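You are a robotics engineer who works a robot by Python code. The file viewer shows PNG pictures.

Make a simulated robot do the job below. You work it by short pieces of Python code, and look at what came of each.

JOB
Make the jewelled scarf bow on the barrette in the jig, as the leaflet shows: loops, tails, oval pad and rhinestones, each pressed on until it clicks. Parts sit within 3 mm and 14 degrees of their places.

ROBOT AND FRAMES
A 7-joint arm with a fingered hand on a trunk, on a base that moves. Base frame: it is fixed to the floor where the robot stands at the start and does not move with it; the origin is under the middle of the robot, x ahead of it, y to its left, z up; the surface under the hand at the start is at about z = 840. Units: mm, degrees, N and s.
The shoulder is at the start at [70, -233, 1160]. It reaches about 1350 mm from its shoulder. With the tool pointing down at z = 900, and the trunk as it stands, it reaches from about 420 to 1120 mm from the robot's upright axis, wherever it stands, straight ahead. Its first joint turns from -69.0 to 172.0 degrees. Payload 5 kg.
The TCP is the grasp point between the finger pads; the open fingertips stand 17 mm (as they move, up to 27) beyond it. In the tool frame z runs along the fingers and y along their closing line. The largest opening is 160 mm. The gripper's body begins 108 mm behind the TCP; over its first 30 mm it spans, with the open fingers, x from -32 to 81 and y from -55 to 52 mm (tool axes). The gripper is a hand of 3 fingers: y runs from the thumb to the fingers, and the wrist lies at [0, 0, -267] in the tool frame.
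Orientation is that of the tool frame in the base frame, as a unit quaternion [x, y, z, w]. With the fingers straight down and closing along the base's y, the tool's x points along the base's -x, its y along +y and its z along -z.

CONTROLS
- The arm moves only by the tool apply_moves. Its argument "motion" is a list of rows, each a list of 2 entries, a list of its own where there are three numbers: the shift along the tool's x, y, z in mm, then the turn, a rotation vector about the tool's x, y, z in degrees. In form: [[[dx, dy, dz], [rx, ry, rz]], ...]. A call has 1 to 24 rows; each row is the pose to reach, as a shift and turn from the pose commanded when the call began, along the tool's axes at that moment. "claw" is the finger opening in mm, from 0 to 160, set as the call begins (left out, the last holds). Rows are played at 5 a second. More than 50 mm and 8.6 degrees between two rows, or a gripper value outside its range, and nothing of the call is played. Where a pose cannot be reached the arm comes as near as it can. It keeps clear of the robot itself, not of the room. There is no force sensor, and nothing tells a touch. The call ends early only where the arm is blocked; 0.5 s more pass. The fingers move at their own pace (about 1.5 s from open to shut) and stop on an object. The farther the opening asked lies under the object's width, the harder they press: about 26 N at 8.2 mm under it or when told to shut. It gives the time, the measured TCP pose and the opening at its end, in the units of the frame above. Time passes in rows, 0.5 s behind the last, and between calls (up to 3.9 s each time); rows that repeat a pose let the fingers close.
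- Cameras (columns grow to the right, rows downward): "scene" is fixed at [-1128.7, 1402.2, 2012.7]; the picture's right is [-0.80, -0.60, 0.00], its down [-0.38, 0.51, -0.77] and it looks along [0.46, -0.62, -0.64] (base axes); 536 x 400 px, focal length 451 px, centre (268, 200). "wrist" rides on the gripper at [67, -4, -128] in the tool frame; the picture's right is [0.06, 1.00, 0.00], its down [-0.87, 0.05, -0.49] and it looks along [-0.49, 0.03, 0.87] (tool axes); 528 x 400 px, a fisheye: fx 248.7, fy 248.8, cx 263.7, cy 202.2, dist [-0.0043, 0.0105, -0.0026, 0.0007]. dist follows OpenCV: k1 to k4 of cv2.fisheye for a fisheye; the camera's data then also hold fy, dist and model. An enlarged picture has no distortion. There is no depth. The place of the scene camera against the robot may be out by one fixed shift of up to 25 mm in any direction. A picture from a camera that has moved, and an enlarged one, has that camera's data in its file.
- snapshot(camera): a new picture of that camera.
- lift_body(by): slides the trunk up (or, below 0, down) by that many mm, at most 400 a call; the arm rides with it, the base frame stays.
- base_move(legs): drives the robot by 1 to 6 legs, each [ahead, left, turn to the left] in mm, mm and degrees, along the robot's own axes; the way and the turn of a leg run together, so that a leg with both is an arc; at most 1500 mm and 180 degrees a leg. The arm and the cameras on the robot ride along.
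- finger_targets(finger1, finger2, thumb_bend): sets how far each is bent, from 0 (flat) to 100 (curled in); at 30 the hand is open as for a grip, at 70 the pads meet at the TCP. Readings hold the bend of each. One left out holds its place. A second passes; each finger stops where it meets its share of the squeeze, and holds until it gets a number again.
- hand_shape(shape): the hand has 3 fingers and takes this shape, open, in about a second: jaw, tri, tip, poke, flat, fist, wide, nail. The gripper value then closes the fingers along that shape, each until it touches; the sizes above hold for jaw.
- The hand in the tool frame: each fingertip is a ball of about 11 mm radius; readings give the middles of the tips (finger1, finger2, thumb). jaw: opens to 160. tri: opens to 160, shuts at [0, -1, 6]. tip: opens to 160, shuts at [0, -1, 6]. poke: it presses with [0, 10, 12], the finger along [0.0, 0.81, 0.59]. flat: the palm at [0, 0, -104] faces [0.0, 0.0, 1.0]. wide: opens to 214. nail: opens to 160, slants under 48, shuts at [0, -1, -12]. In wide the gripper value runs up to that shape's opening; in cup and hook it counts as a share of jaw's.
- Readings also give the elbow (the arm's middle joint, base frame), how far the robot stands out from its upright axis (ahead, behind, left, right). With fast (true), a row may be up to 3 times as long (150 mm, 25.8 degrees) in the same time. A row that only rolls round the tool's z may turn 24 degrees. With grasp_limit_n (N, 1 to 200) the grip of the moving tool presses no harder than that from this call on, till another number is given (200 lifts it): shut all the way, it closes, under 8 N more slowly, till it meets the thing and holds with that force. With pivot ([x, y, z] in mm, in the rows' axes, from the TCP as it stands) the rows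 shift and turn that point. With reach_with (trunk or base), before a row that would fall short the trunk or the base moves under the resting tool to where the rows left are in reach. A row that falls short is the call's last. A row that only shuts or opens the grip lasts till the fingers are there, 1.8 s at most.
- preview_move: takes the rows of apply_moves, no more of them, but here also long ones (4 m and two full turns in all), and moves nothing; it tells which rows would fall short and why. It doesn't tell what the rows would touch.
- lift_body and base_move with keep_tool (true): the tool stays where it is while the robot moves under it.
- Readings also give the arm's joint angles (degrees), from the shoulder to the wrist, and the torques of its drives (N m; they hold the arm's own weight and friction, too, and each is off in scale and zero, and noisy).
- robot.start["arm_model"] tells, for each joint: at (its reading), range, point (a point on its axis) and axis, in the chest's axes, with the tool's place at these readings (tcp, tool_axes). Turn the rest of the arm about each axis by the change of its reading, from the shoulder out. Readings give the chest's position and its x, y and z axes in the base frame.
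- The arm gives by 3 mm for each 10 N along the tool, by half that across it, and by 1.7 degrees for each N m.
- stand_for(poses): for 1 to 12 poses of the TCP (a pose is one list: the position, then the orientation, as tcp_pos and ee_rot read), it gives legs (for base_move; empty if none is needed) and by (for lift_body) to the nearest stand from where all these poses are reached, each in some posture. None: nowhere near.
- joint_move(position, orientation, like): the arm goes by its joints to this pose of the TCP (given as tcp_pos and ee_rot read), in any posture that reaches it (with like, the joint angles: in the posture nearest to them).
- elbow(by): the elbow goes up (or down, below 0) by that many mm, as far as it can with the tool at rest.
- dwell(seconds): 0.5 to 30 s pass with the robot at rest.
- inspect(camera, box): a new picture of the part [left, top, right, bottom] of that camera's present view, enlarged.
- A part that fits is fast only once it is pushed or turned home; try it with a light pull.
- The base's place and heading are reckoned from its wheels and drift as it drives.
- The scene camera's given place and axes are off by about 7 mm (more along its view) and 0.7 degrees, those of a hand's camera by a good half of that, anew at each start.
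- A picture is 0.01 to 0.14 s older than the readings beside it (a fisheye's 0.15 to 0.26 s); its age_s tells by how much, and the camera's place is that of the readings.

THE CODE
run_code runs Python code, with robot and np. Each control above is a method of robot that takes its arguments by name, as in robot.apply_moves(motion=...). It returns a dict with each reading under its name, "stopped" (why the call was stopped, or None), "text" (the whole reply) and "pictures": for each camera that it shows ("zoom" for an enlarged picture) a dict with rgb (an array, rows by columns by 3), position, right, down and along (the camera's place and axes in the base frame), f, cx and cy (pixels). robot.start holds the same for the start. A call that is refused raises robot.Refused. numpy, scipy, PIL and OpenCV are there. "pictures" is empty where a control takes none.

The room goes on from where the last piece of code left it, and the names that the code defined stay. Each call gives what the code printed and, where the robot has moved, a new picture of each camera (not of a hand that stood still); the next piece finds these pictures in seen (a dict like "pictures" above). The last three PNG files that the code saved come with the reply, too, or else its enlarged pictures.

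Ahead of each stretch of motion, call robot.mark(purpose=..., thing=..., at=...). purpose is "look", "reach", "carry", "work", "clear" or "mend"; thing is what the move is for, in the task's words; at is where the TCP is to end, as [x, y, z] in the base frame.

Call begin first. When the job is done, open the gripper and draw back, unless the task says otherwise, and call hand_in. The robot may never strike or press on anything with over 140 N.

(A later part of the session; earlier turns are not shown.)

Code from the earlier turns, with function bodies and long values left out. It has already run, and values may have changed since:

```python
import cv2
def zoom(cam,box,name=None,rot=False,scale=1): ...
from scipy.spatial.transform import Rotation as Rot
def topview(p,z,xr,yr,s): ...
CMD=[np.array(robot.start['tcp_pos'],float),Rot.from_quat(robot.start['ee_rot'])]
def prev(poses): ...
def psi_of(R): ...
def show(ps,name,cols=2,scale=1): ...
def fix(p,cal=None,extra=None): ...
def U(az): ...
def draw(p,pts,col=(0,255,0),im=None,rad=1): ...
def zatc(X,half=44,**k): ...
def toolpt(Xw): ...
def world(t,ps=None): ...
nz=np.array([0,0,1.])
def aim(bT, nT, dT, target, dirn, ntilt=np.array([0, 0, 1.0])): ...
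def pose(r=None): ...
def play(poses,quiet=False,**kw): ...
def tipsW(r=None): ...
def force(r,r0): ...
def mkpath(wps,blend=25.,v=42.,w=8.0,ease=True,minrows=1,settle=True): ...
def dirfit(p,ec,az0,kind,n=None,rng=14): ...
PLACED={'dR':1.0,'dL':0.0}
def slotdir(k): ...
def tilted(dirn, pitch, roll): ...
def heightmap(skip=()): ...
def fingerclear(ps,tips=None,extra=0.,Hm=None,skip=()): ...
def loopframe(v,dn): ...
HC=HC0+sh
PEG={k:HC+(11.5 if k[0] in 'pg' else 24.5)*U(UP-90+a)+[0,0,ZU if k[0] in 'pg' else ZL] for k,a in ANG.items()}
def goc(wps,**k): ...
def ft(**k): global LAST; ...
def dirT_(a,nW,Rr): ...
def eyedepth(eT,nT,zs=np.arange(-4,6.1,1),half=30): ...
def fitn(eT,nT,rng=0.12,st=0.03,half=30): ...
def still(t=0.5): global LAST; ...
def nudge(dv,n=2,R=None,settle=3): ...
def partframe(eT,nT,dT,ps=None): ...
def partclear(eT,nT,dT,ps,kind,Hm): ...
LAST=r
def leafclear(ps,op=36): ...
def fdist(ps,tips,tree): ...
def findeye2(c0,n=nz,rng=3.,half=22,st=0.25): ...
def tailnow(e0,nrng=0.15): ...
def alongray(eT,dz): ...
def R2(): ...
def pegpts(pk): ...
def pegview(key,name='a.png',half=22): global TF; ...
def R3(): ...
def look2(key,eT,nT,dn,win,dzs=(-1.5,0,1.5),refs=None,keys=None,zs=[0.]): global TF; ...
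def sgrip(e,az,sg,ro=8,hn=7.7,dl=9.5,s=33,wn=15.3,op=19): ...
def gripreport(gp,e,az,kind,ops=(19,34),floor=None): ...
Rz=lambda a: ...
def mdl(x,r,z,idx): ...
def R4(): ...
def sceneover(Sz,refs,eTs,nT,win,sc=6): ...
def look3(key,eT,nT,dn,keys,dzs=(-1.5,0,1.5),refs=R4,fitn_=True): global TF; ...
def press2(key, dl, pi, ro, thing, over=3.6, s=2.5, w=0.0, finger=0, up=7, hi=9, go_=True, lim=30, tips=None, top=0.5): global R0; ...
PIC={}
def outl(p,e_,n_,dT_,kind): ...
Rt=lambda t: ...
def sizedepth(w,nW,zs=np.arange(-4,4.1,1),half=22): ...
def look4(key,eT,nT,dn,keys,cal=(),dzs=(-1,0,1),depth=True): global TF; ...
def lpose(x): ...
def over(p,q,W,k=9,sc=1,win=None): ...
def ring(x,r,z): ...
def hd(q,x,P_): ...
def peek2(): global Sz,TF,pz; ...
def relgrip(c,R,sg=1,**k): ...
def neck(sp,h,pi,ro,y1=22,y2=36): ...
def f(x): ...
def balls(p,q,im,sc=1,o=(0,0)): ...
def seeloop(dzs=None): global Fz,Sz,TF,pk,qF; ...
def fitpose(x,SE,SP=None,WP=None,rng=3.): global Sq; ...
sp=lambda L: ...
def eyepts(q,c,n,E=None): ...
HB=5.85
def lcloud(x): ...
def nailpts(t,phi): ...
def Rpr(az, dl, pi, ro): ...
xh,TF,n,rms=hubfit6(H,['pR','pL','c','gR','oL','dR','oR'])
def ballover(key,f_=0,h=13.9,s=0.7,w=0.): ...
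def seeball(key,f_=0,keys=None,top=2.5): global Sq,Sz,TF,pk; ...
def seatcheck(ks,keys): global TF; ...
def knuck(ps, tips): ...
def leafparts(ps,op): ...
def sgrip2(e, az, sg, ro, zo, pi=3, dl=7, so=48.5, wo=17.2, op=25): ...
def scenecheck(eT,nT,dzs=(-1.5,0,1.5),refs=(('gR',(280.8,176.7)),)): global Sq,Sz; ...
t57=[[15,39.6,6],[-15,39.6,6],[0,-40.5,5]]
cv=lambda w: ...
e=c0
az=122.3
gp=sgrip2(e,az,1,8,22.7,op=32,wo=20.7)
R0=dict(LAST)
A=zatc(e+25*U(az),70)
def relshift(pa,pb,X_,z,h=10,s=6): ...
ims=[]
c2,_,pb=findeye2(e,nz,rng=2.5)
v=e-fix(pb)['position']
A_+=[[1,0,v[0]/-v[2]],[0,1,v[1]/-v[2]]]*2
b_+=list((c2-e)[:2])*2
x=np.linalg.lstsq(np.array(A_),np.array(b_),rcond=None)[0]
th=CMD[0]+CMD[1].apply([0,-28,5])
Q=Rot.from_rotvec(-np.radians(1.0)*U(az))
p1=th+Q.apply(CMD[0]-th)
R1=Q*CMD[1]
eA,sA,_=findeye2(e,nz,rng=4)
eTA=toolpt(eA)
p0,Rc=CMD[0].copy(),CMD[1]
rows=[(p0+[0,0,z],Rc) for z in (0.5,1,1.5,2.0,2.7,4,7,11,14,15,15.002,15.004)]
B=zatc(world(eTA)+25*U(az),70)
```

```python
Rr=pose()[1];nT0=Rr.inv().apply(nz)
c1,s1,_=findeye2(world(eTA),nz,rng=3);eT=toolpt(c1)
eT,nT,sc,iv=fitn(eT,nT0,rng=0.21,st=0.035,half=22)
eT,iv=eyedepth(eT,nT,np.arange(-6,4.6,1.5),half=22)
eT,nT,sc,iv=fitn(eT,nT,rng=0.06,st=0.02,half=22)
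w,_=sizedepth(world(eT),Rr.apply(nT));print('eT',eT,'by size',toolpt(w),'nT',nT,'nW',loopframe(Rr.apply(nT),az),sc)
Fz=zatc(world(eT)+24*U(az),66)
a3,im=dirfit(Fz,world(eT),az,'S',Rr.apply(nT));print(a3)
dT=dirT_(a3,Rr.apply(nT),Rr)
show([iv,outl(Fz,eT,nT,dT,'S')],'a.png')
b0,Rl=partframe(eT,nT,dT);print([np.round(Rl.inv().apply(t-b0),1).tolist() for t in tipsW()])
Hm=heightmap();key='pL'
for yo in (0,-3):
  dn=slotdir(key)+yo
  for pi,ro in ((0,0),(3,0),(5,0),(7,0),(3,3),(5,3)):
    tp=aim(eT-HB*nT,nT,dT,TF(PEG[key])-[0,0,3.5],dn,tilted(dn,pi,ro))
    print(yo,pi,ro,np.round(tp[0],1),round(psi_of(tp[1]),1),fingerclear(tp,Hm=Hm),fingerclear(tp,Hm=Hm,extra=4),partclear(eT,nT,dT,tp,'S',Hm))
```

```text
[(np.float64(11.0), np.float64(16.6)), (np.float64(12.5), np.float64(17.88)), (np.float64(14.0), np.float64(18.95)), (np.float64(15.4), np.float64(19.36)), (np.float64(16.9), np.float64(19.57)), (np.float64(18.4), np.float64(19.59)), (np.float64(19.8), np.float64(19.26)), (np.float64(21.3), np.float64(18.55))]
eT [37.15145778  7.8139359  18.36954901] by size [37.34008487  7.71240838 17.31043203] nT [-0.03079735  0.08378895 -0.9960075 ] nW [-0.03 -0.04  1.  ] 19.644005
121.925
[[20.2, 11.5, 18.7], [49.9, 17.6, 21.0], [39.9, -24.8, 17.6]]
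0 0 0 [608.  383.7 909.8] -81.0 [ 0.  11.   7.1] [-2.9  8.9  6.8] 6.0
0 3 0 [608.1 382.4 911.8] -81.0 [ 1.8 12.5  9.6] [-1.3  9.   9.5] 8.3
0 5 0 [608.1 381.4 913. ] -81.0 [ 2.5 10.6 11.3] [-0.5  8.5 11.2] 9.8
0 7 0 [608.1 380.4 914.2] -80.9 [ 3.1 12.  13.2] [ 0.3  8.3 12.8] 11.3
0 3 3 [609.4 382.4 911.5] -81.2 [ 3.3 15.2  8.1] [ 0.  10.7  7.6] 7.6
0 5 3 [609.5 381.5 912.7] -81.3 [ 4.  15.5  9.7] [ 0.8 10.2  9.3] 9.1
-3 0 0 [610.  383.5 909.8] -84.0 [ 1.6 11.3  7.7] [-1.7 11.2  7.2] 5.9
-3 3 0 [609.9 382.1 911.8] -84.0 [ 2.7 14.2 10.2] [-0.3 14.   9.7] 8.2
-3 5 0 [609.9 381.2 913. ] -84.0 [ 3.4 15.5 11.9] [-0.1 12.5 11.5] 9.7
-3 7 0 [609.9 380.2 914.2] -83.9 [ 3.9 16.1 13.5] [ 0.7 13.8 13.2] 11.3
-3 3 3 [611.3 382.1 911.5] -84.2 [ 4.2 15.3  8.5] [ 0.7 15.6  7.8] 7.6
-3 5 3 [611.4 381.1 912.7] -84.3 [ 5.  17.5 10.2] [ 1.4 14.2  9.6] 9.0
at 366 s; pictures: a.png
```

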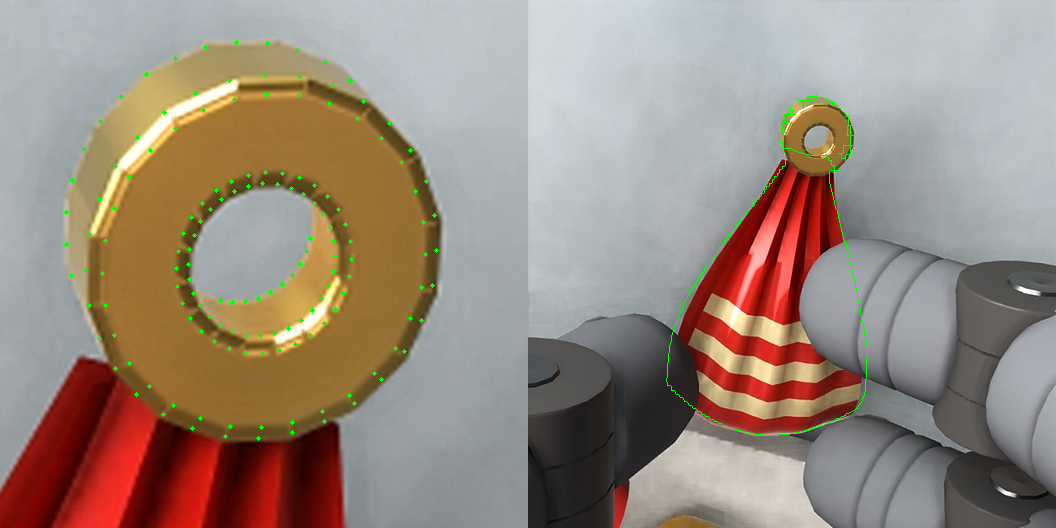

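```python
eT=alongray(eT,17.3-eT[2])
dn=slotdir(key)-2.5;nt=tilted(dn,4.5,2)
hp=aim(eT-HB*nT,nT,dT,TF(PEG[key])+[0,0,9],dn,nt);print(hp[0],psi_of(hp[1]))
p_,R_=pose();wps=[(np.array([p_[0]-1,p_[1]+8,hp[0][2]+14]),R_),(hp[0]+[0,0,12],hp[1]),hp]
e_=p_-CMD[0];rows=mkpath([(a-e_,b) for a,b in wps],v=22,w=4,blend=18)
print([(fingerclear((a+e_,b),Hm=Hm).min(),partclear(eT,nT,dT,(a+e_,b),'S',Hm)) for a,b in rows])
robot.mark(purpose='carry',thing='second small plaid loop',at=[float(v) for v in hp[0]-[0,0,12]])
goc(wps,v=22,w=4,blend=18);still()
show([zatc(HC+[0,0,885],70)],'b.png',cols=1)
```

```text
[610.31599813 381.75314742 924.01768997] -83.68056933078982
[(np.float64(16.0), np.float64(13.6)), (np.float64(31.7), np.float64(35.1)), (np.float64(32.0), np.float64(33.1)), (np.float64(32.2), np.float64(29.2)), (np.float64(17.8), np.float64(15.5)), (np.float64(16.8), np.float64(14.5)), (np.float64(19.8), np.float64(14.6)), (np.float64(26.2), np.float64(19.3)), (np.float64(25.4), np.float64(17.6)), (np.float64(27.7), np.float64(23.3)), (np.float64(20.4), np.float64(26.5)), (np.float64(15.6), np.float64(21.7)), (np.float64(15.3), np.float64(21.4))]
t 369.1 tcp [609.6 382.1 923.8] psi -83.9 err [-1.4  3.3 -0.3] rot err [-0.05  0.18 -0.06] w 15.7 stop None
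  tips [[15.1, 15.9, 7.4], [-15.1, 19.7, 5.9], [0.6, -21.1, 5.4]] bend [67.0, 65.0, 66.0]
  q [120.4, 9.7, -117.0, 100.2, -55.0, 29.8, 18.3] tq [47.54, 5.72, 14.96, -8.39, -0.04, 0.17, 0.14]
at 370 s; pictures: scene, wrist, b.png
```

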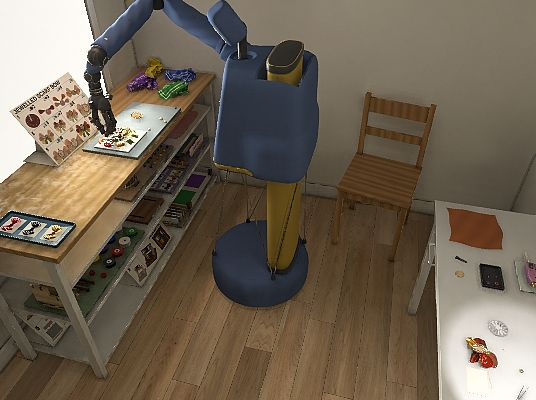

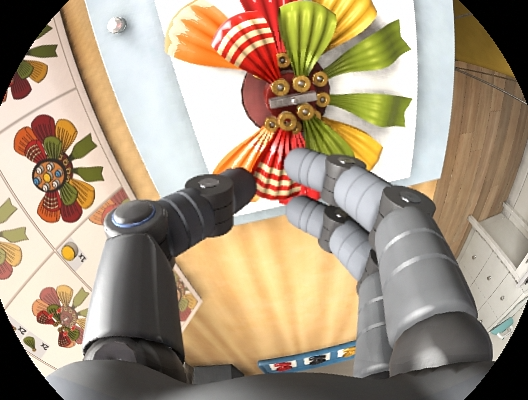

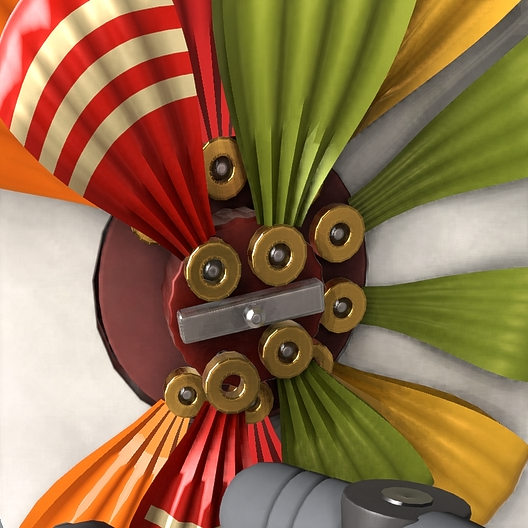

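```python
KB=['pR','gR','gL','c','tR','tL','oL','dR']
eT2,nT2=look4(key,eT,nT,dn,KB,cal=('gL','pR'))
scenecheck(eT2,nT2,dzs=(-1.5,0,1.5))
```

```text
hub [-0.7  -1.16 -0.06  0.29  0.03 -0.16] 0.45
  seated gL [-0.03  0.15  0.64]
  seated pR [ 0.03 -0.04  1.01]
eT [37.25  7.2  17.23] [-0.061  0.084 -0.995] 19.2 by size [37.29  7.21 17.1 ]
-1 [-0.07 -1.52 10.04]
0 [ 0.2  -1.27  9.08]
1 [ 0.47 -1.03  8.12]
at 370 s; pictures: a.png, b.png
```

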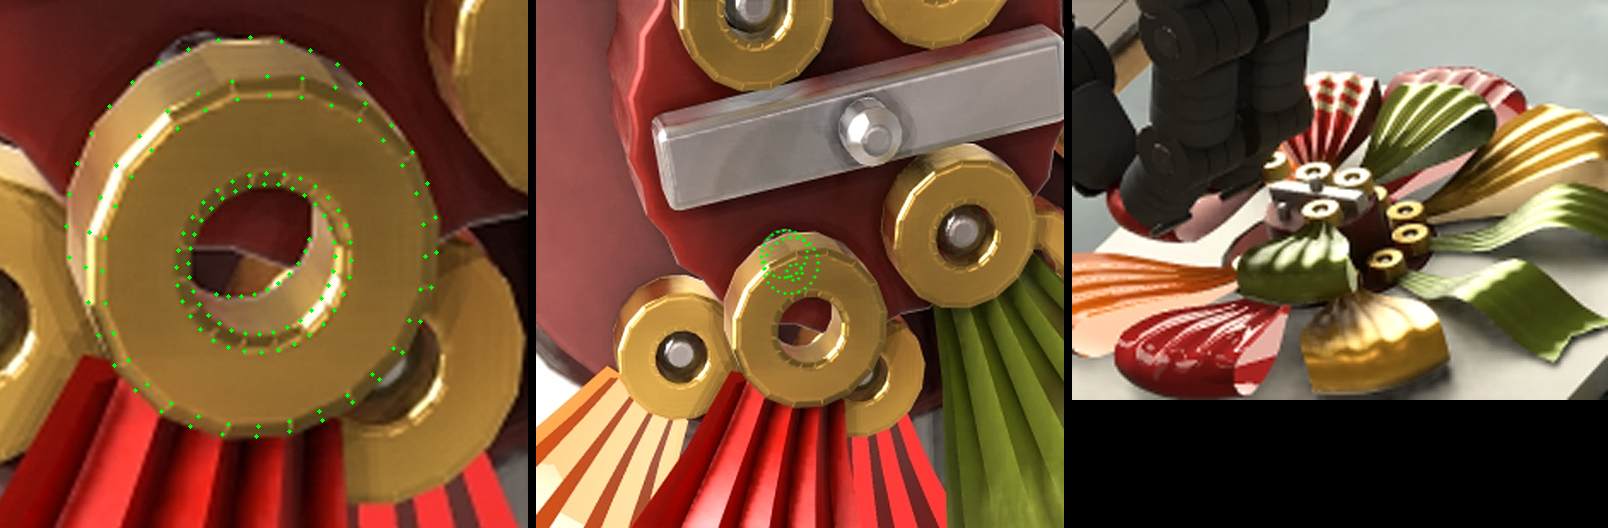

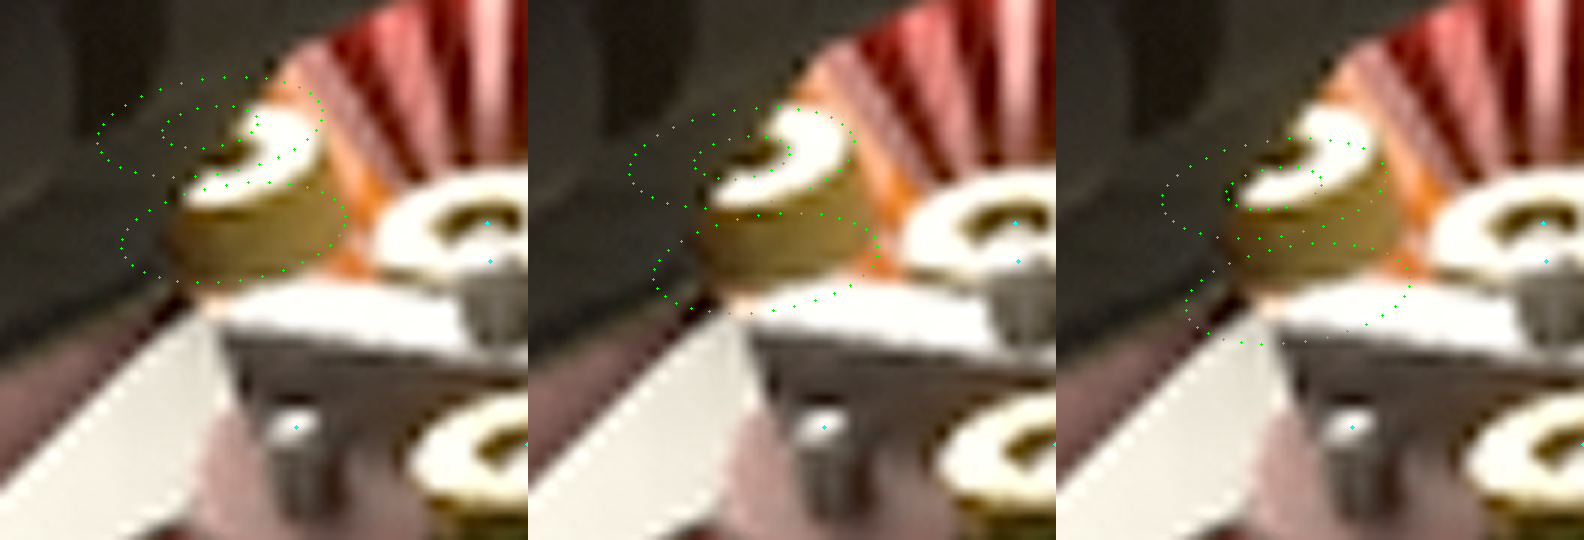

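```python
nudge(-0.1*U(dn)+1.35*U(dn+90)+[0,0,-7.2],n=3,settle=3)
eT2,nT2=look4(key,eT2,nT2,dn,KB)
scenecheck(eT2,nT2,dzs=(-1,0,1));print(loopframe(pose()[1].apply(nT2),dn))
```

```text
t 370.9 tcp [609.3 380.2 917. ] psi -83.8 err [-0.4  1.5  0.1] rot err [-0.04  0.03 -0.14] w 15.7 stop None
  tips [[15.1, 15.9, 7.4], [-15.1, 19.7, 5.9], [0.6, -21.1, 5.4]] bend [67.0, 65.0, 66.0]
  q [119.9, 9.7, -117.1, 100.4, -54.8, 29.1, 18.4] tq [47.03, 4.6, 14.84, -8.02, 0.18, 0.28, 0.15]
hub [-0.87 -2.21  0.79  0.19 -0.08 -0.26] 0.47
eT [37.26  7.13 17.22] [-0.061  0.084 -0.995] 19.2 by size [37.29  7.13 17.08]
-1 [-0.48 -0.47  2.89]
0 [-0.21 -0.22  1.94]
1 [0.06 0.02 0.98]
[-0.05 -0.03  1.  ]
at 371 s; pictures: scene, wrist, a.png, b.png
```

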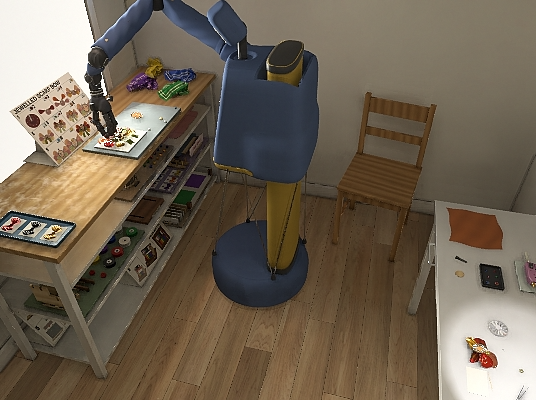

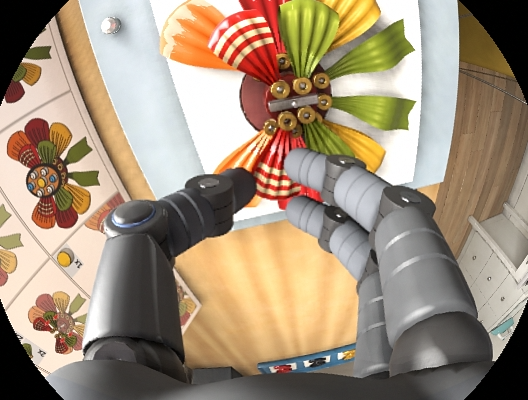

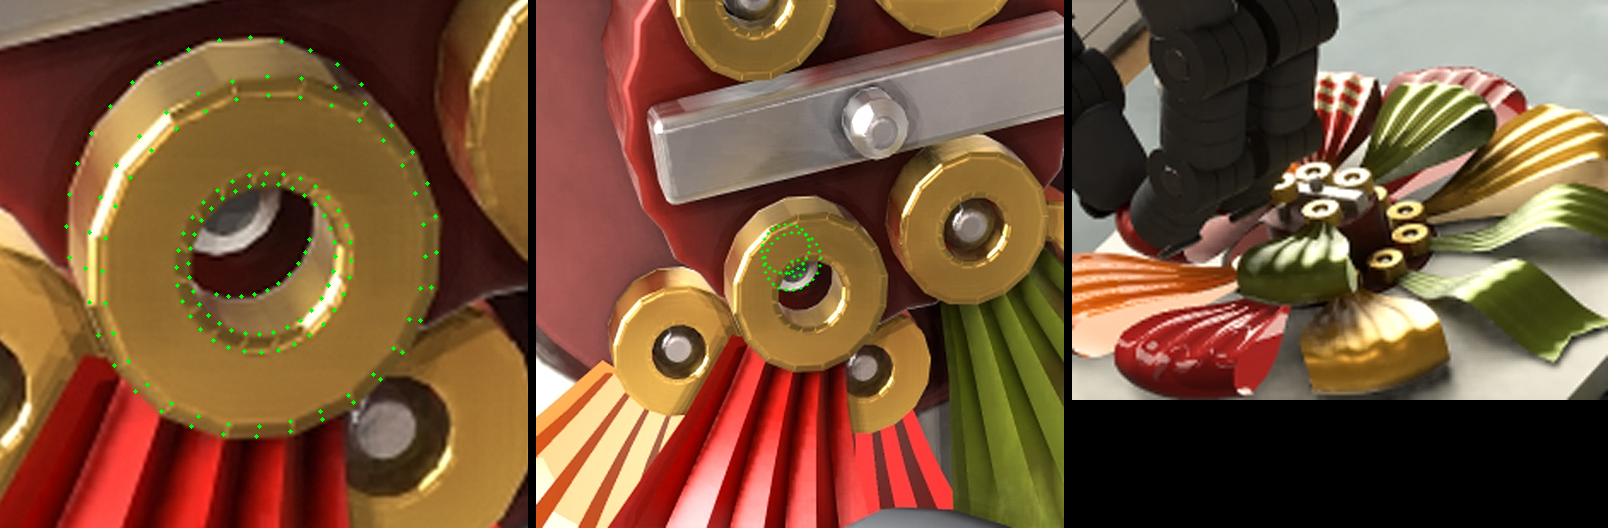

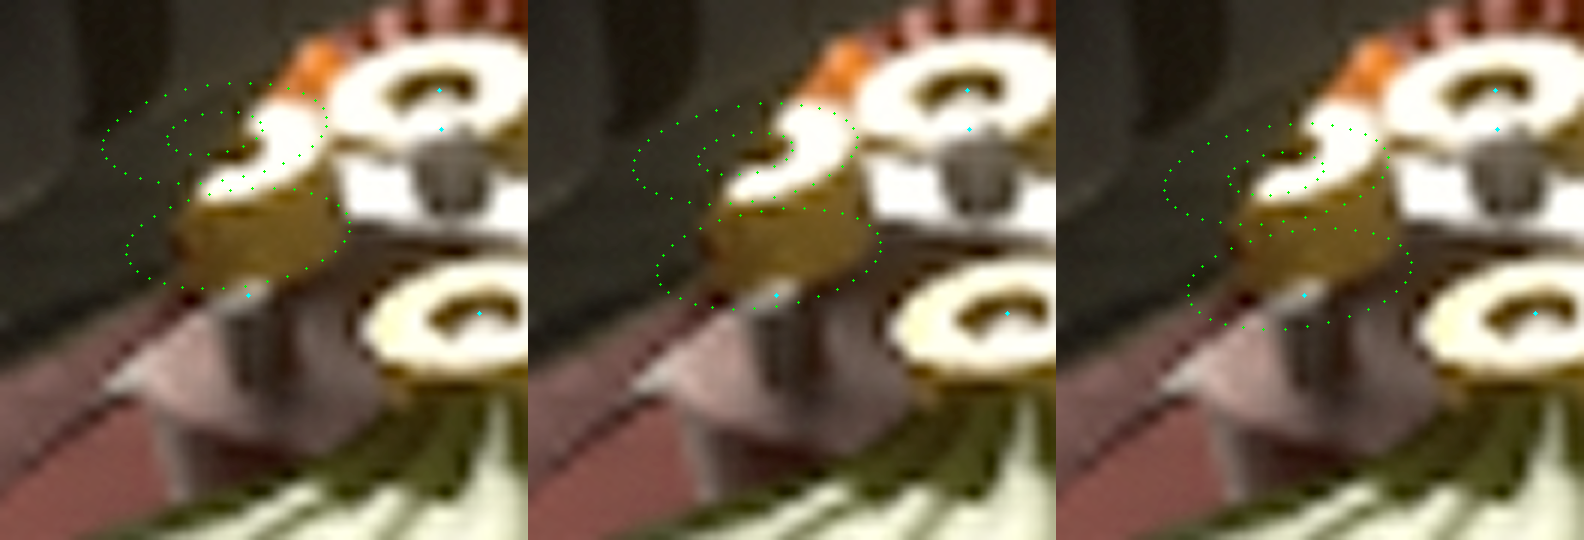

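```python
R0=dict(LAST);p0,Rc=CMD[0].copy(),CMD[1];dv=0.3*U(dn)+0.15*U(dn+90)
rows=[(p0+dv-[0,0,z],Rc) for z in (0.8,2.2,3.8,5.7,5.702,5.704,5.706)]
play(rows);print('force',force(LAST,R0))
eT3,nT3=look4(key,eT2,nT2,dn,KB,dzs=(-2,-1,0))
scenecheck(eT3,nT3,dzs=(-2,-1,0));print(loopframe(pose()[1].apply(nT3),dn))
```

```text
t 372.4 tcp [610.3 382.7 911.6] psi -83.8 err [0.8 3.7 0.4] rot err [ 0.03  0.12 -0.14] w 15.7 stop None
  tips [[15.1, 15.9, 7.4], [-15.1, 19.7, 5.9], [0.6, -21.1, 5.4]] bend [67.0, 65.0, 66.0]
  q [119.6, 9.6, -117.2, 100.3, -54.7, 28.8, 18.4] tq [47.64, 5.27, 15.16, -8.83, -0.05, 0.07, 0.05]
force [-0.9  0.7 -0.9]
hub [ 0.26 -2.76  2.55  0.41 -0.27 -0.29] 0.47
eT [37.23  7.38 17.25] [-0.061  0.084 -0.995] 18.9 by size [37.3   7.35 16.99]
-2 [ 0.08 -0.56 -1.9 ]
-1 [ 0.35 -0.31 -2.86]
0 [ 0.62 -0.07 -3.81]
[-0.05 -0.03  1.  ]
at 372 s; pictures: scene, wrist, a.png, b.png
```

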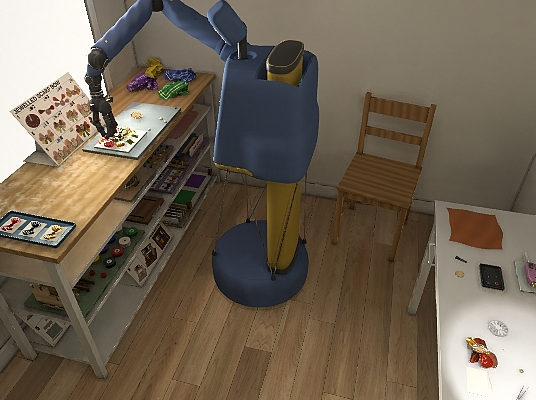

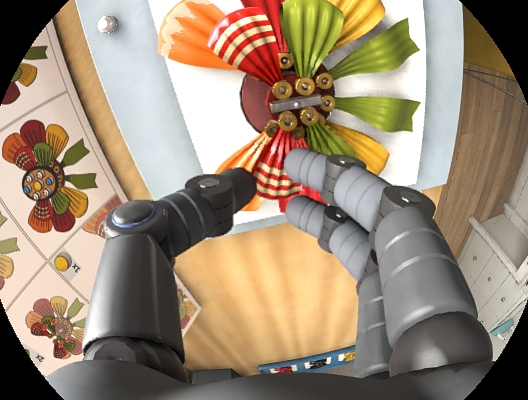

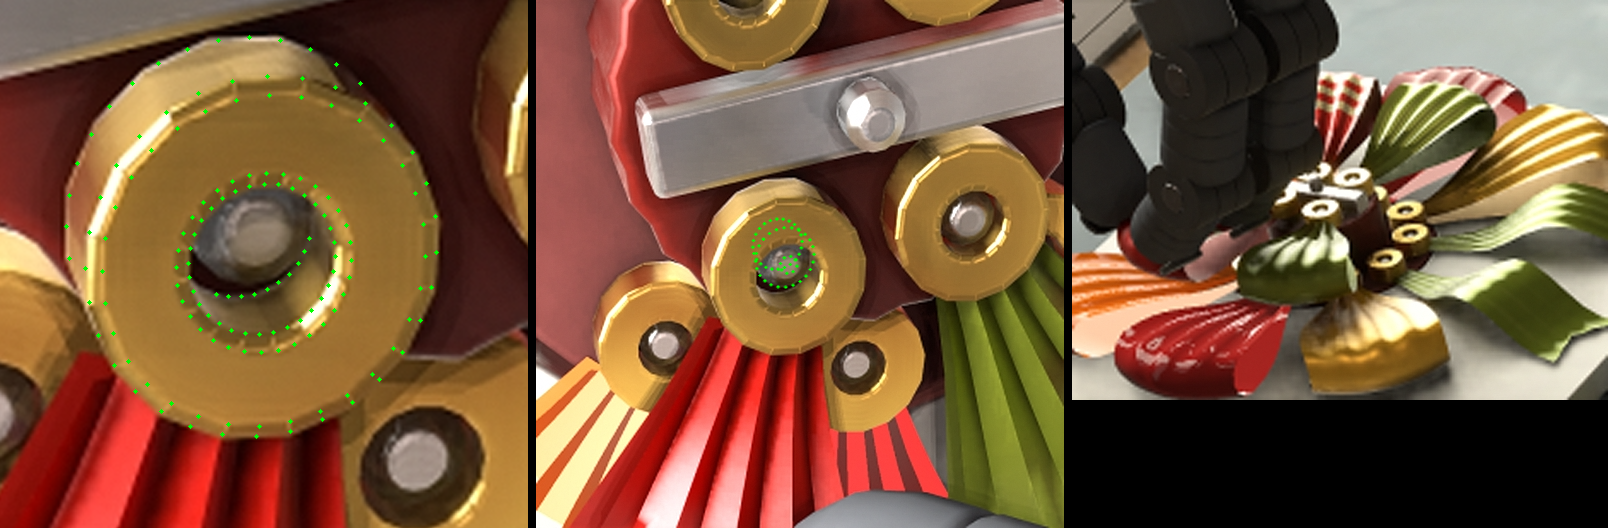

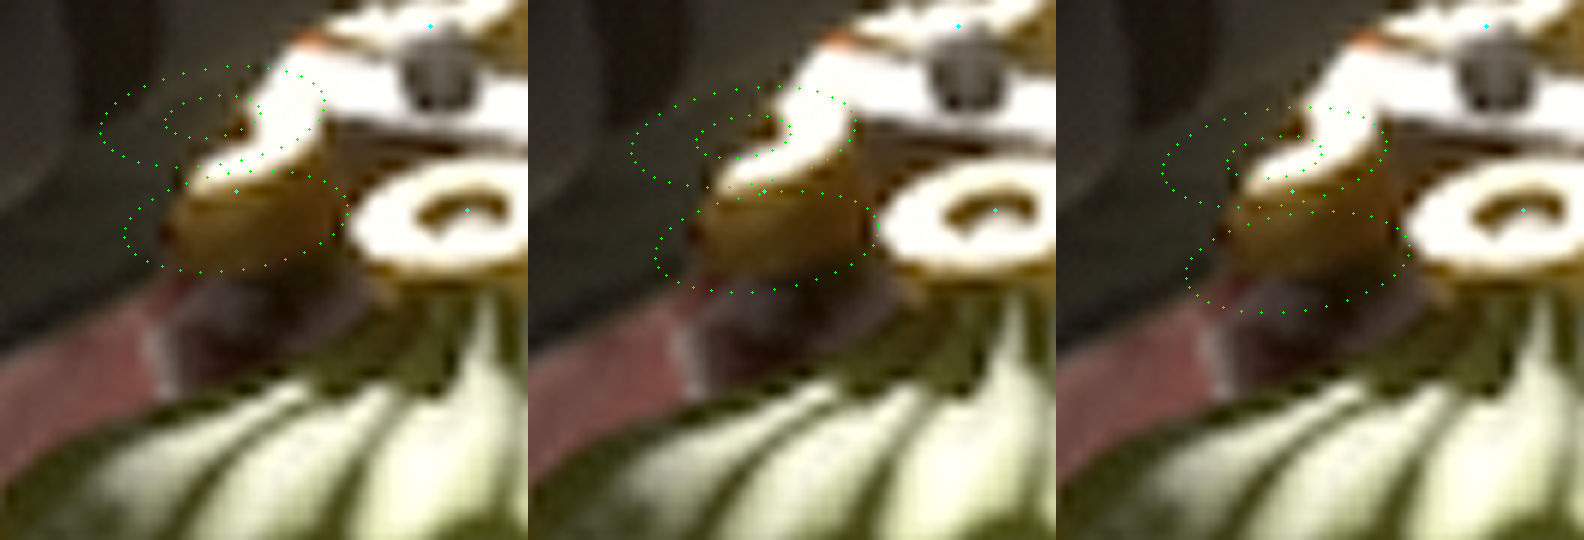

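```python
p0,Rc=CMD[0].copy(),CMD[1];dv=-0.25*U(dn)+0.15*U(dn+90)
play([(p0+dv-[0,0,z],Rc) for z in (0.8,0.802,0.804)],quiet=True)
robot.mark(purpose='clear',thing='second small plaid loop',at=[float(v) for v in pose()[0]+[0,0,10]])
ft(thumb_bend=62.6)
seatcheck(['pL','gL','pR'],KB)
B=zatc(TF(PEG['pL'])+24*U(dn),66);a4,im=dirfit(B,TF(PEG['pL'])+[0,0,2.2],dn,'S',tilted(dn,-2,0));print(a4,slotdir('pL'));show([B,im],'b.png')
```

```text
t 374.3 tcp [608.7 382.1 910.7] psi -83.8 err [-0.7  3.3  0.3] rot err [-0.05  0.03 -0.23] w 31.3 stop None
  tips [[15.1, 15.9, 7.4], [-14.9, 19.3, 7.0], [-0.2, -28.6, 4.8]] bend [67.0, 65.0, 63.0]
  q [119.5, 9.6, -117.2, 100.4, -54.7, 28.7, 18.4] tq [49.64, 3.59, 15.26, -8.69, 0.05, 0.19, 0.13]
hub [ 0.02 -1.    1.07  0.37 -0.41 -0.55] 0.44
pL top over the peg tip [0.07 0.06 1.12] [-0.  0.  1.] view 21 18.5
gL top over the peg tip [0.04 0.06 0.86] [ 0.   -0.03  1.  ] view 23 18.3
pR top over the peg tip [-0.   -0.    1.49] [-0.06 -0.01  1.  ] view 14 18.9
97.4788032782732 91.25341864202092
at 374 s; pictures: scene, wrist, a.png, b.png
```

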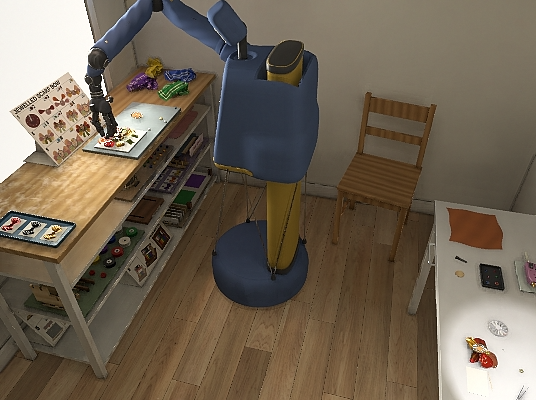

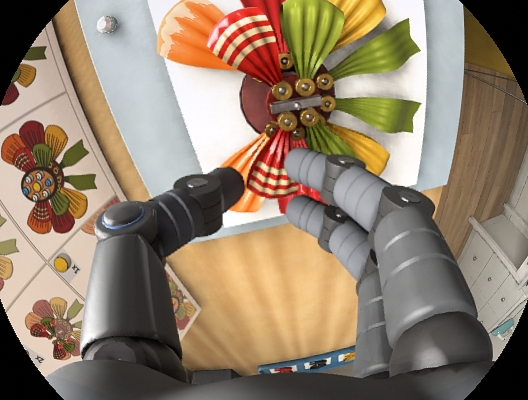

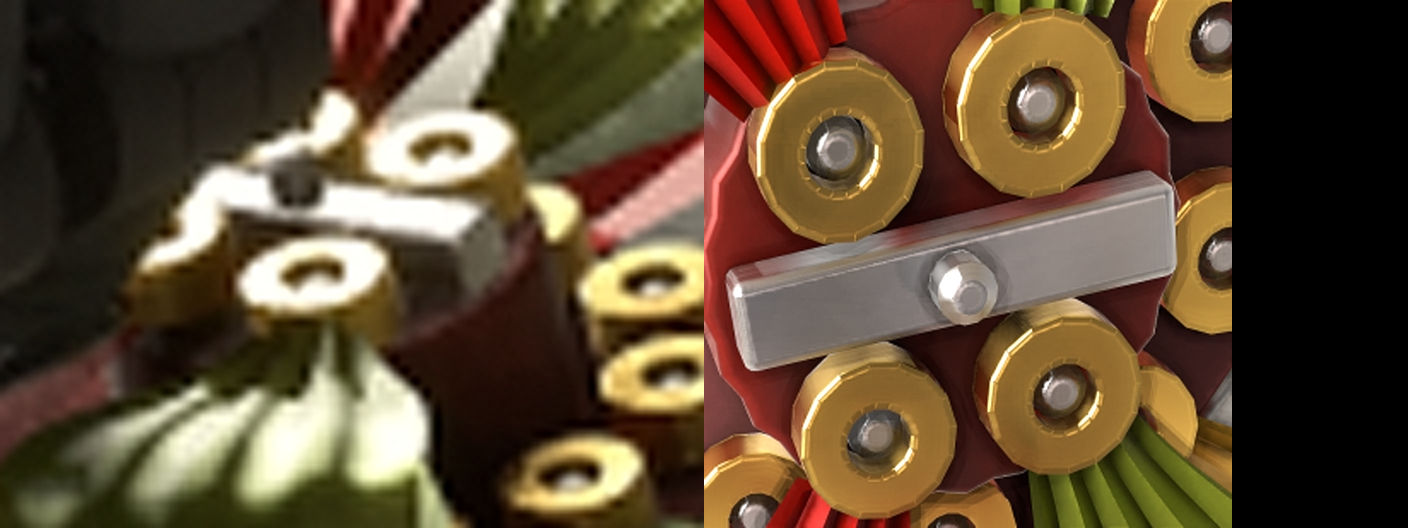

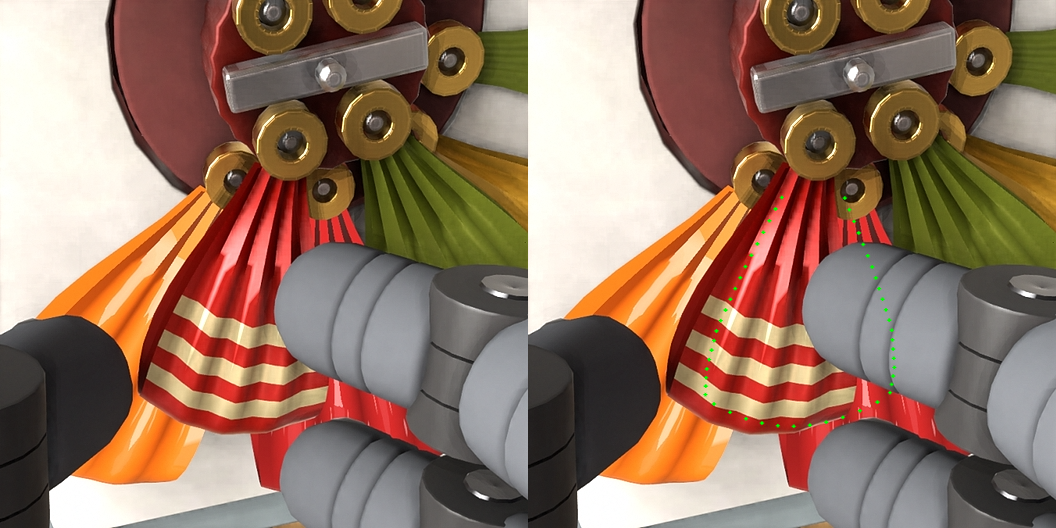

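```python
pk=TF(PEG['pL']);a4,im=dirfit(B,pk+[0,0,1.8],86,'S',nz,rng=4);print(a4,slotdir('pL'));show([im],'b.png',cols=1)
PLACED['pL']=a4-slotdir('pL');Hm=heightmap()
for dl in (5,15,25):
  for pi,ro in ((24,10),(26,10),(28,10)):
    R=Rpr(dn,dl,pi,ro);ps=(pk+0.7*U(dn)+[0,0,13.9-3]-R.apply(t57[0]),R)
    print(dl,pi,ro,np.round(ps[0],1),round(psi_of(R),1),fingerclear(ps,t57,Hm=Hm),leafclear(ps,57))
```

```text
86.875 91.25341864202092
5 24 10 [643.5 362.3 905.1] -88.2 [-2.9  2.4 11.1] 67.5
5 26 10 [643.6 362.  905.6] -88.4 [-2.9  3.3 11.7] 68.0
5 28 10 [643.6 361.6 906.1] -88.6 [-2.8  4.2 12.4] 68.5
15 24 10 [640.3 368.9 905.1] -78.2 [-2.9  3.1 11.1] 62.6
15 26 10 [640.4 368.6 905.6] -78.4 [-2.9  3.8 11.7] 62.9
15 28 10 [640.5 368.3 906.1] -78.6 [-2.8  4.7 12.4] 63.1
25 24 10 [635.9 374.9 905.1] -68.2 [-2.3  3.7 11.1] 60.8
25 26 10 [636.  374.6 905.6] -68.4 [-2.4  4.6 11.7] 60.8
25 28 10 [636.2 374.3 906.1] -68.6 [-2.8  5.5 12.4] 60.8
at 374 s; pictures: b.png
```

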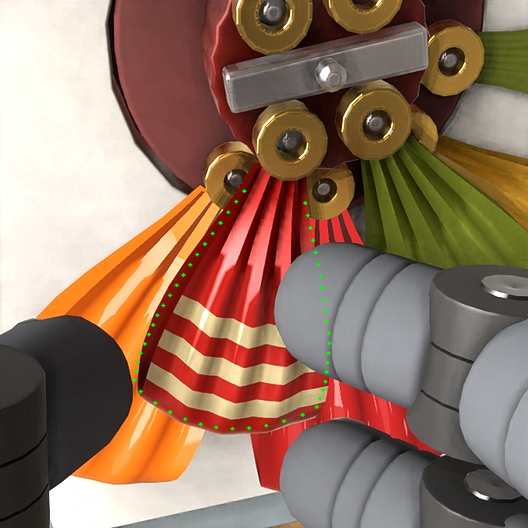

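```python
R=Rpr(dn,15,26,10);hov=(pk+0.7*U(dn)+[0,0,19]-R.apply(t57[0]),R)
p_,R_=pose();yv=R_.apply([0,1,0]);yv[2]=0;yv/=np.linalg.norm(yv)
w1=[(p_+2.2*yv+[0,0,2.5],R_),(p_+3.5*yv+[0,0,17],R_)]
e_=p_-CMD[0];dR=R_.inv()*CMD[1];cv=lambda w:[(a-e_,b*dR) for a,b in w]
rows1=mkpath(cv(w1),v=6,blend=2,settle=False)
sv=list(CMD);CMD[0],CMD[1]=rows1[-1]
rows2=mkpath(cv([(hov[0]+[0,0,9],hov[1]),hov]),v=12,w=5,blend=8);CMD[0],CMD[1]=sv
cl=[fingerclear((a+e_,b),t57,Hm=Hm).min() for a,b in rows2];print(cl);pv=prev(rows1+rows2)['text'];print(pv[:60])
assert min(cl)>3 and 'every row' in pv
play(rows1,quiet=True)
robot.mark(purpose='work',thing='second small plaid loop',at=[float(v) for v in hov[0]-[0,0,8]])
play(rows2+[(rows2[-1][0]-[0,0,0.002*i],rows2[-1][1]) for i in (1,2)],claw=57,grasp_limit_n=30)
show([zatc(HC+[0,0,885],70)],'b.png',cols=1)
```

```text
[np.float64(13.5), np.float64(14.3), np.float64(15.8), np.float64(14.8), np.float64(12.6), np.float64(7.7), np.float64(5.4), np.float64(5.3)]
every row is in reach
fingertips at the last pose, as now be
t 377.6 tcp [640.1 367.7 913.9] psi -78.8 err [-0.4  2.7 -0.1] rot err [0.03 0.27 0.17] w 54.6 stop None
  tips [[15.0, 40.2, 7.7], [-15.0, 39.5, 7.6], [0.3, -39.7, 4.9]] bend [56.0, 56.0, 56.0]
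  q [114.0, 23.1, -115.2, 103.6, -42.2, 26.3, 7.4] tq [49.32, 0.42, 16.81, -6.53, 0.75, 0.17, 0.23]
at 378 s; pictures: scene, wrist, b.png
```

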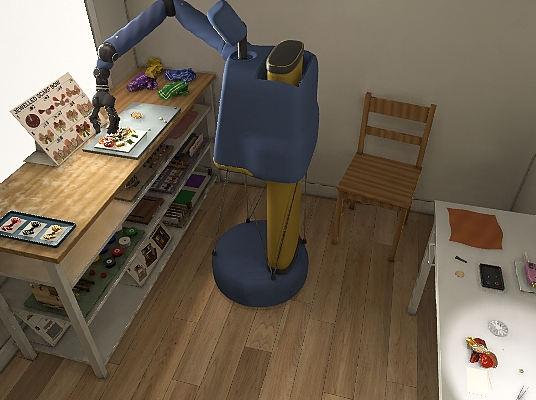

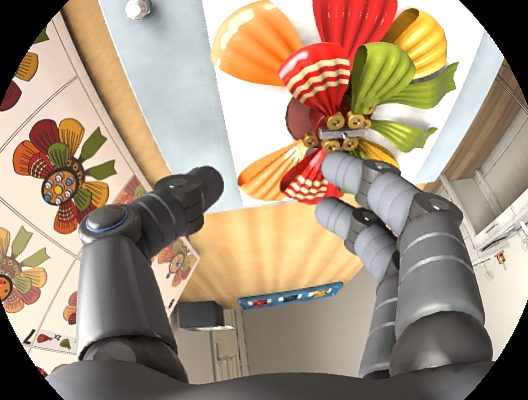

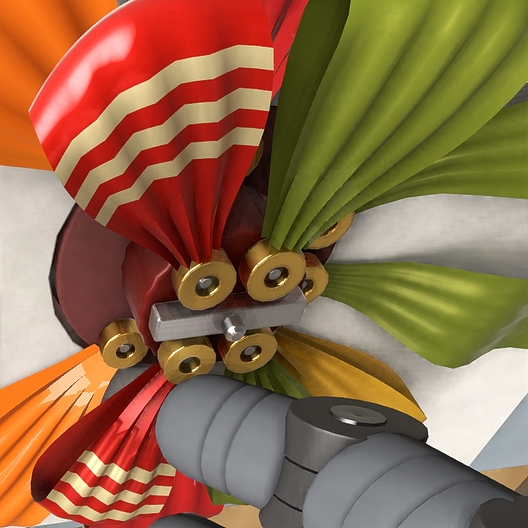

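```python
KC=['pR','gR','gL','c','oL']
seeball('pL',0,KC);print(loopframe(ballover('pL',0),dn))
```

```text
hub [-0.85 -2.12  1.06 -0.27 -0.03 -0.36] 0.62 ball [ 1.14  1.27 18.26]
[-0.44 -1.27 -4.36]
at 378 s; pictures: a.png
```

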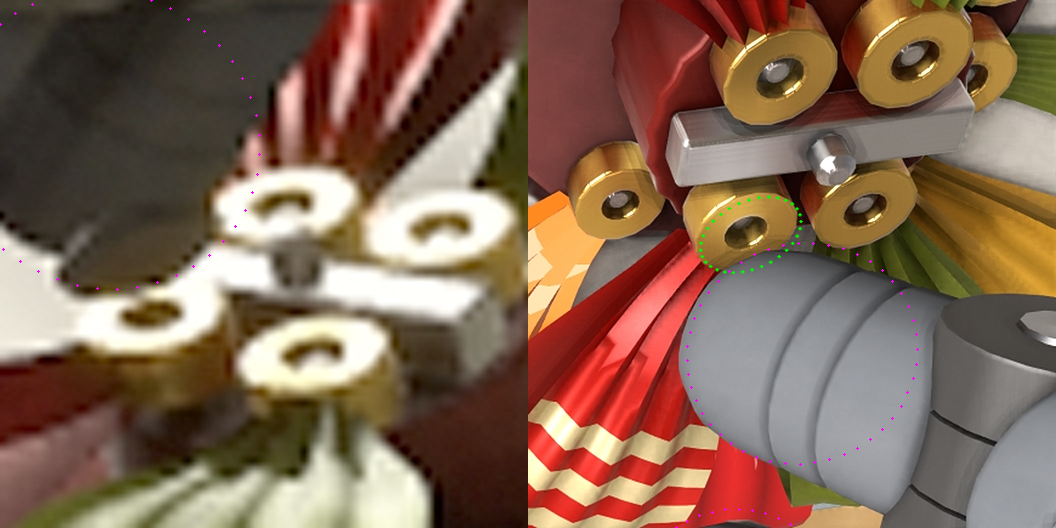

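```python
R0=dict(LAST);p0,Rc=CMD[0].copy(),CMD[1];dv=0.0*U(dn)-0.5*U(dn+90)
rows=[(p0+dv-[0,0,z],Rc) for z in (2.5,5,6.5,7.8,9.0,9.002,9.004)]
play(rows);print('force',force(LAST,R0))
seeball('pL',0,KC,top=1)
```

```text
t 379.1 tcp [642.6 368.8 908.1] psi -79.2 err [1.6 3.8 3.1] rot err [-0.15  0.12  0.44] w 56.1 stop None
  tips [[14.7, 39.9, 6.9], [-15.0, 39.5, 7.6], [0.3, -39.7, 4.9]] bend [55.0, 56.0, 56.0]
  q [113.7, 23.0, -115.8, 103.2, -41.4, 26.3, 7.3] tq [44.51, 0.5, 14.59, -5.35, 0.05, -0.09, 0.02]
force [-0.3 -0.7  6.2]
hub [-0.76 -0.48  0.71 -0.05 -0.01 -0.45] 0.7 ball [ 1.69 -1.14 13.02]
at 379 s; pictures: scene, wrist, a.png
```

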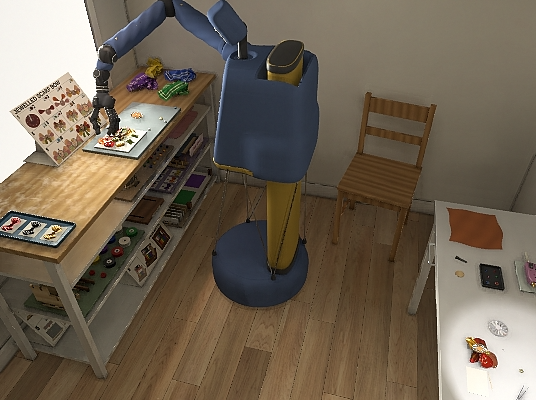

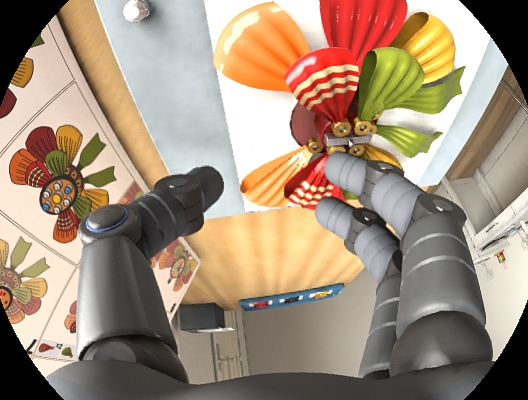

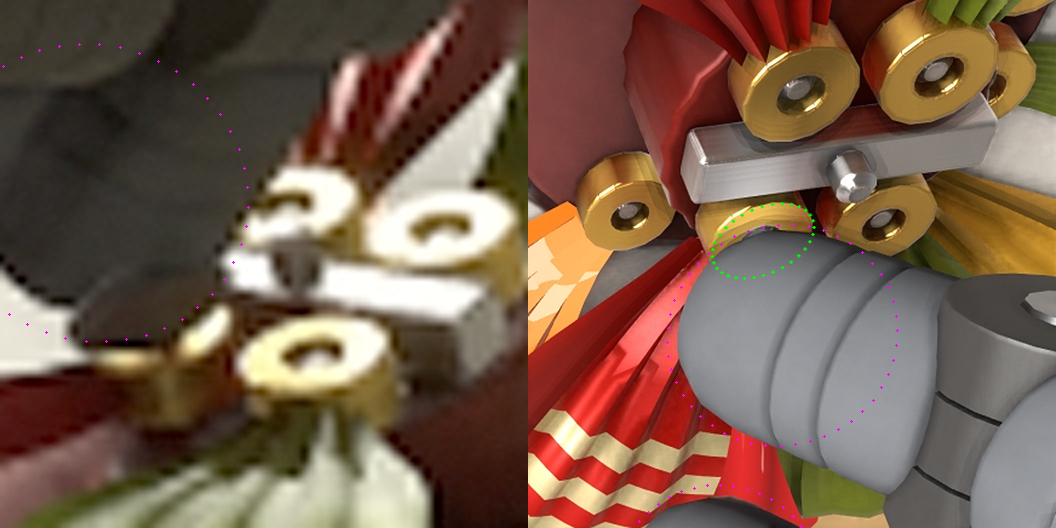

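```python
p0,Rc=CMD[0].copy(),CMD[1]
play([(p0-[0,0,z],Rc) for z in (1.0,1.002,1.004)]);print('force',force(LAST,R0))
robot.mark(purpose='clear',thing='second small plaid loop',at=[float(v) for v in pose()[0]+[0,0,45]])
p0,Rc=CMD[0].copy(),CMD[1]
Rn=Rot.align_vectors([tilted(dn,8,3)],[Rc.apply([0,0,-1])])[0]*Rc
rows=mkpath([(p0+[0,0,14],Rc),(p0+[-12,-8,46],Rn)],v=18,w=6,blend=8)
play(rows+[(rows[-1][0]-[0,0,0.002*i],rows[-1][1]) for i in (1,2)])
show([zatc(HC+[0,0,885],80)],'b.png',cols=1)
seatcheck(['pL','gL','pR','gR'],['pR','gR','gL','c','pL','tR','tL'])
```

```text
t 380.0 tcp [642.1 368.4 908.4] psi -79.2 err [1.1 3.4 4.4] rot err [-0.29 -0.05  0.46] w 55.7 stop None
  tips [[15.1, 39.4, 6.7], [-15.0, 39.5, 7.6], [0.3, -39.7, 4.9]] bend [56.0, 56.0, 56.0]
  q [113.6, 23.1, -115.7, 103.3, -41.4, 26.4, 7.4] tq [42.94, -0.12, 12.7, -4.57, -0.53, -0.39, -0.27]
force [-0.8 -0.5  9.5]
t 381.9 tcp [629.2 359.5 949.8] psi -76.8 err [ 0.2  2.5 -0.2] rot err [-0.08  0.04 -0.16] w 55.2 stop None
  tips [[15.1, 39.4, 6.7], [-15.0, 39.5, 7.6], [0.3, -39.7, 4.9]] bend [56.0, 56.0, 56.0]
  q [123.7, 12.8, -117.7, 103.7, -53.9, 26.8, 11.8] tq [48.01, 4.21, 14.76, -10.03, -0.06, 0.2, 0.06]
hub [-0.92 -1.2   0.57  0.04  0.1  -0.47] 0.14
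pL top over the peg tip [-0.02 -0.01  1.01] [-0.02 -0.06  1.  ] view 25 18.5
gL top over the peg tip [0.01 0.01 0.93] [ 0.01 -0.06  1.  ] view 27 18.1
pR top over the peg tip [0.03 0.03 1.22] [-0.02 -0.04  1.  ] view 21 18.5
gR top over the peg tip [0.07 0.1  0.94] [ 0.01 -0.03  1.  ] view 22 18.4
at 382 s; pictures: scene, wrist, b.png, a.png
```

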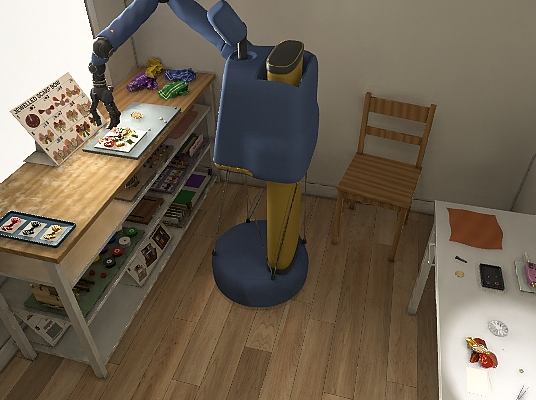

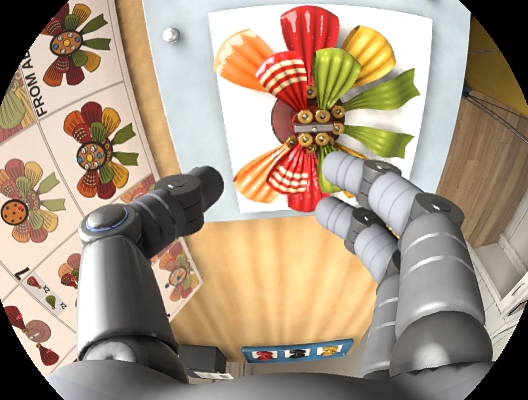

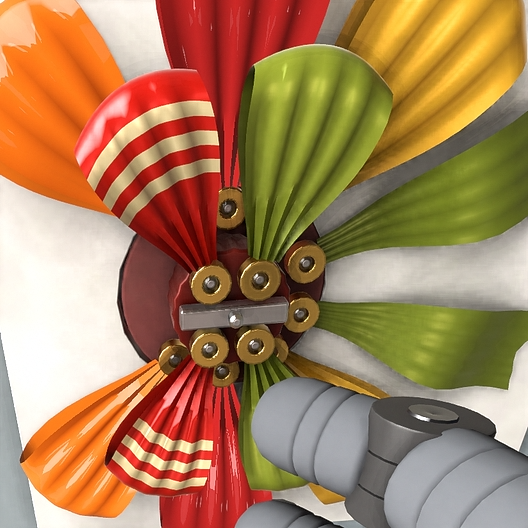

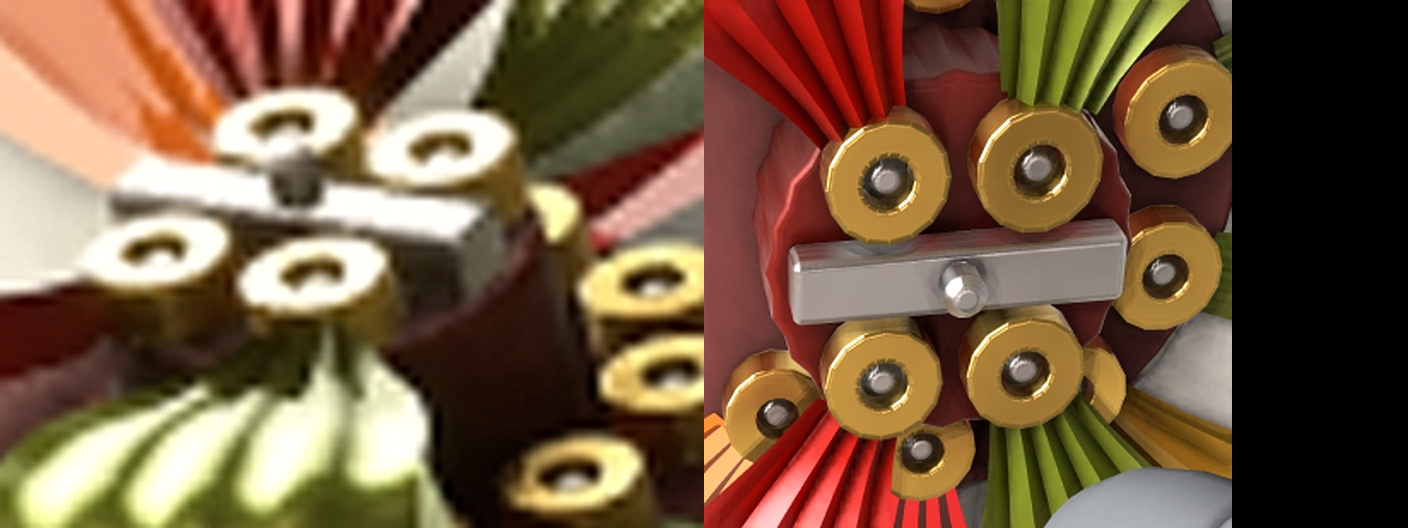

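```python
PIC['hubdone']=zatc(HC+[0,0,885],90)
print(list(PIC.keys()))
show([PIC['pad1'],PIC['above'],PIC['far'],PIC['y1']],'a.png')
L1=zoom('wrist',[0,0,200,200]);L2=zoom('wrist',[0,90,180,270])
show([np.rot90(L1['rgb'],-1),np.rot90(L2['rgb'],-1)],'b.png')
S_=zoom('scene',[10,75,106,171]);show([S_],'c.png',cols=1,scale=2)
```

```text
['pad1', 'y1', 'b1', 'w1', 'w2', 'far', 'above', 'wfar', 'P1', 'atP1', 'y_P1', 'w2_P1', 'bF_P1', 'w3_P1', 'w4_P1', 'hubdone']
at 382 s; pictures: a.png, b.png, c.png
```

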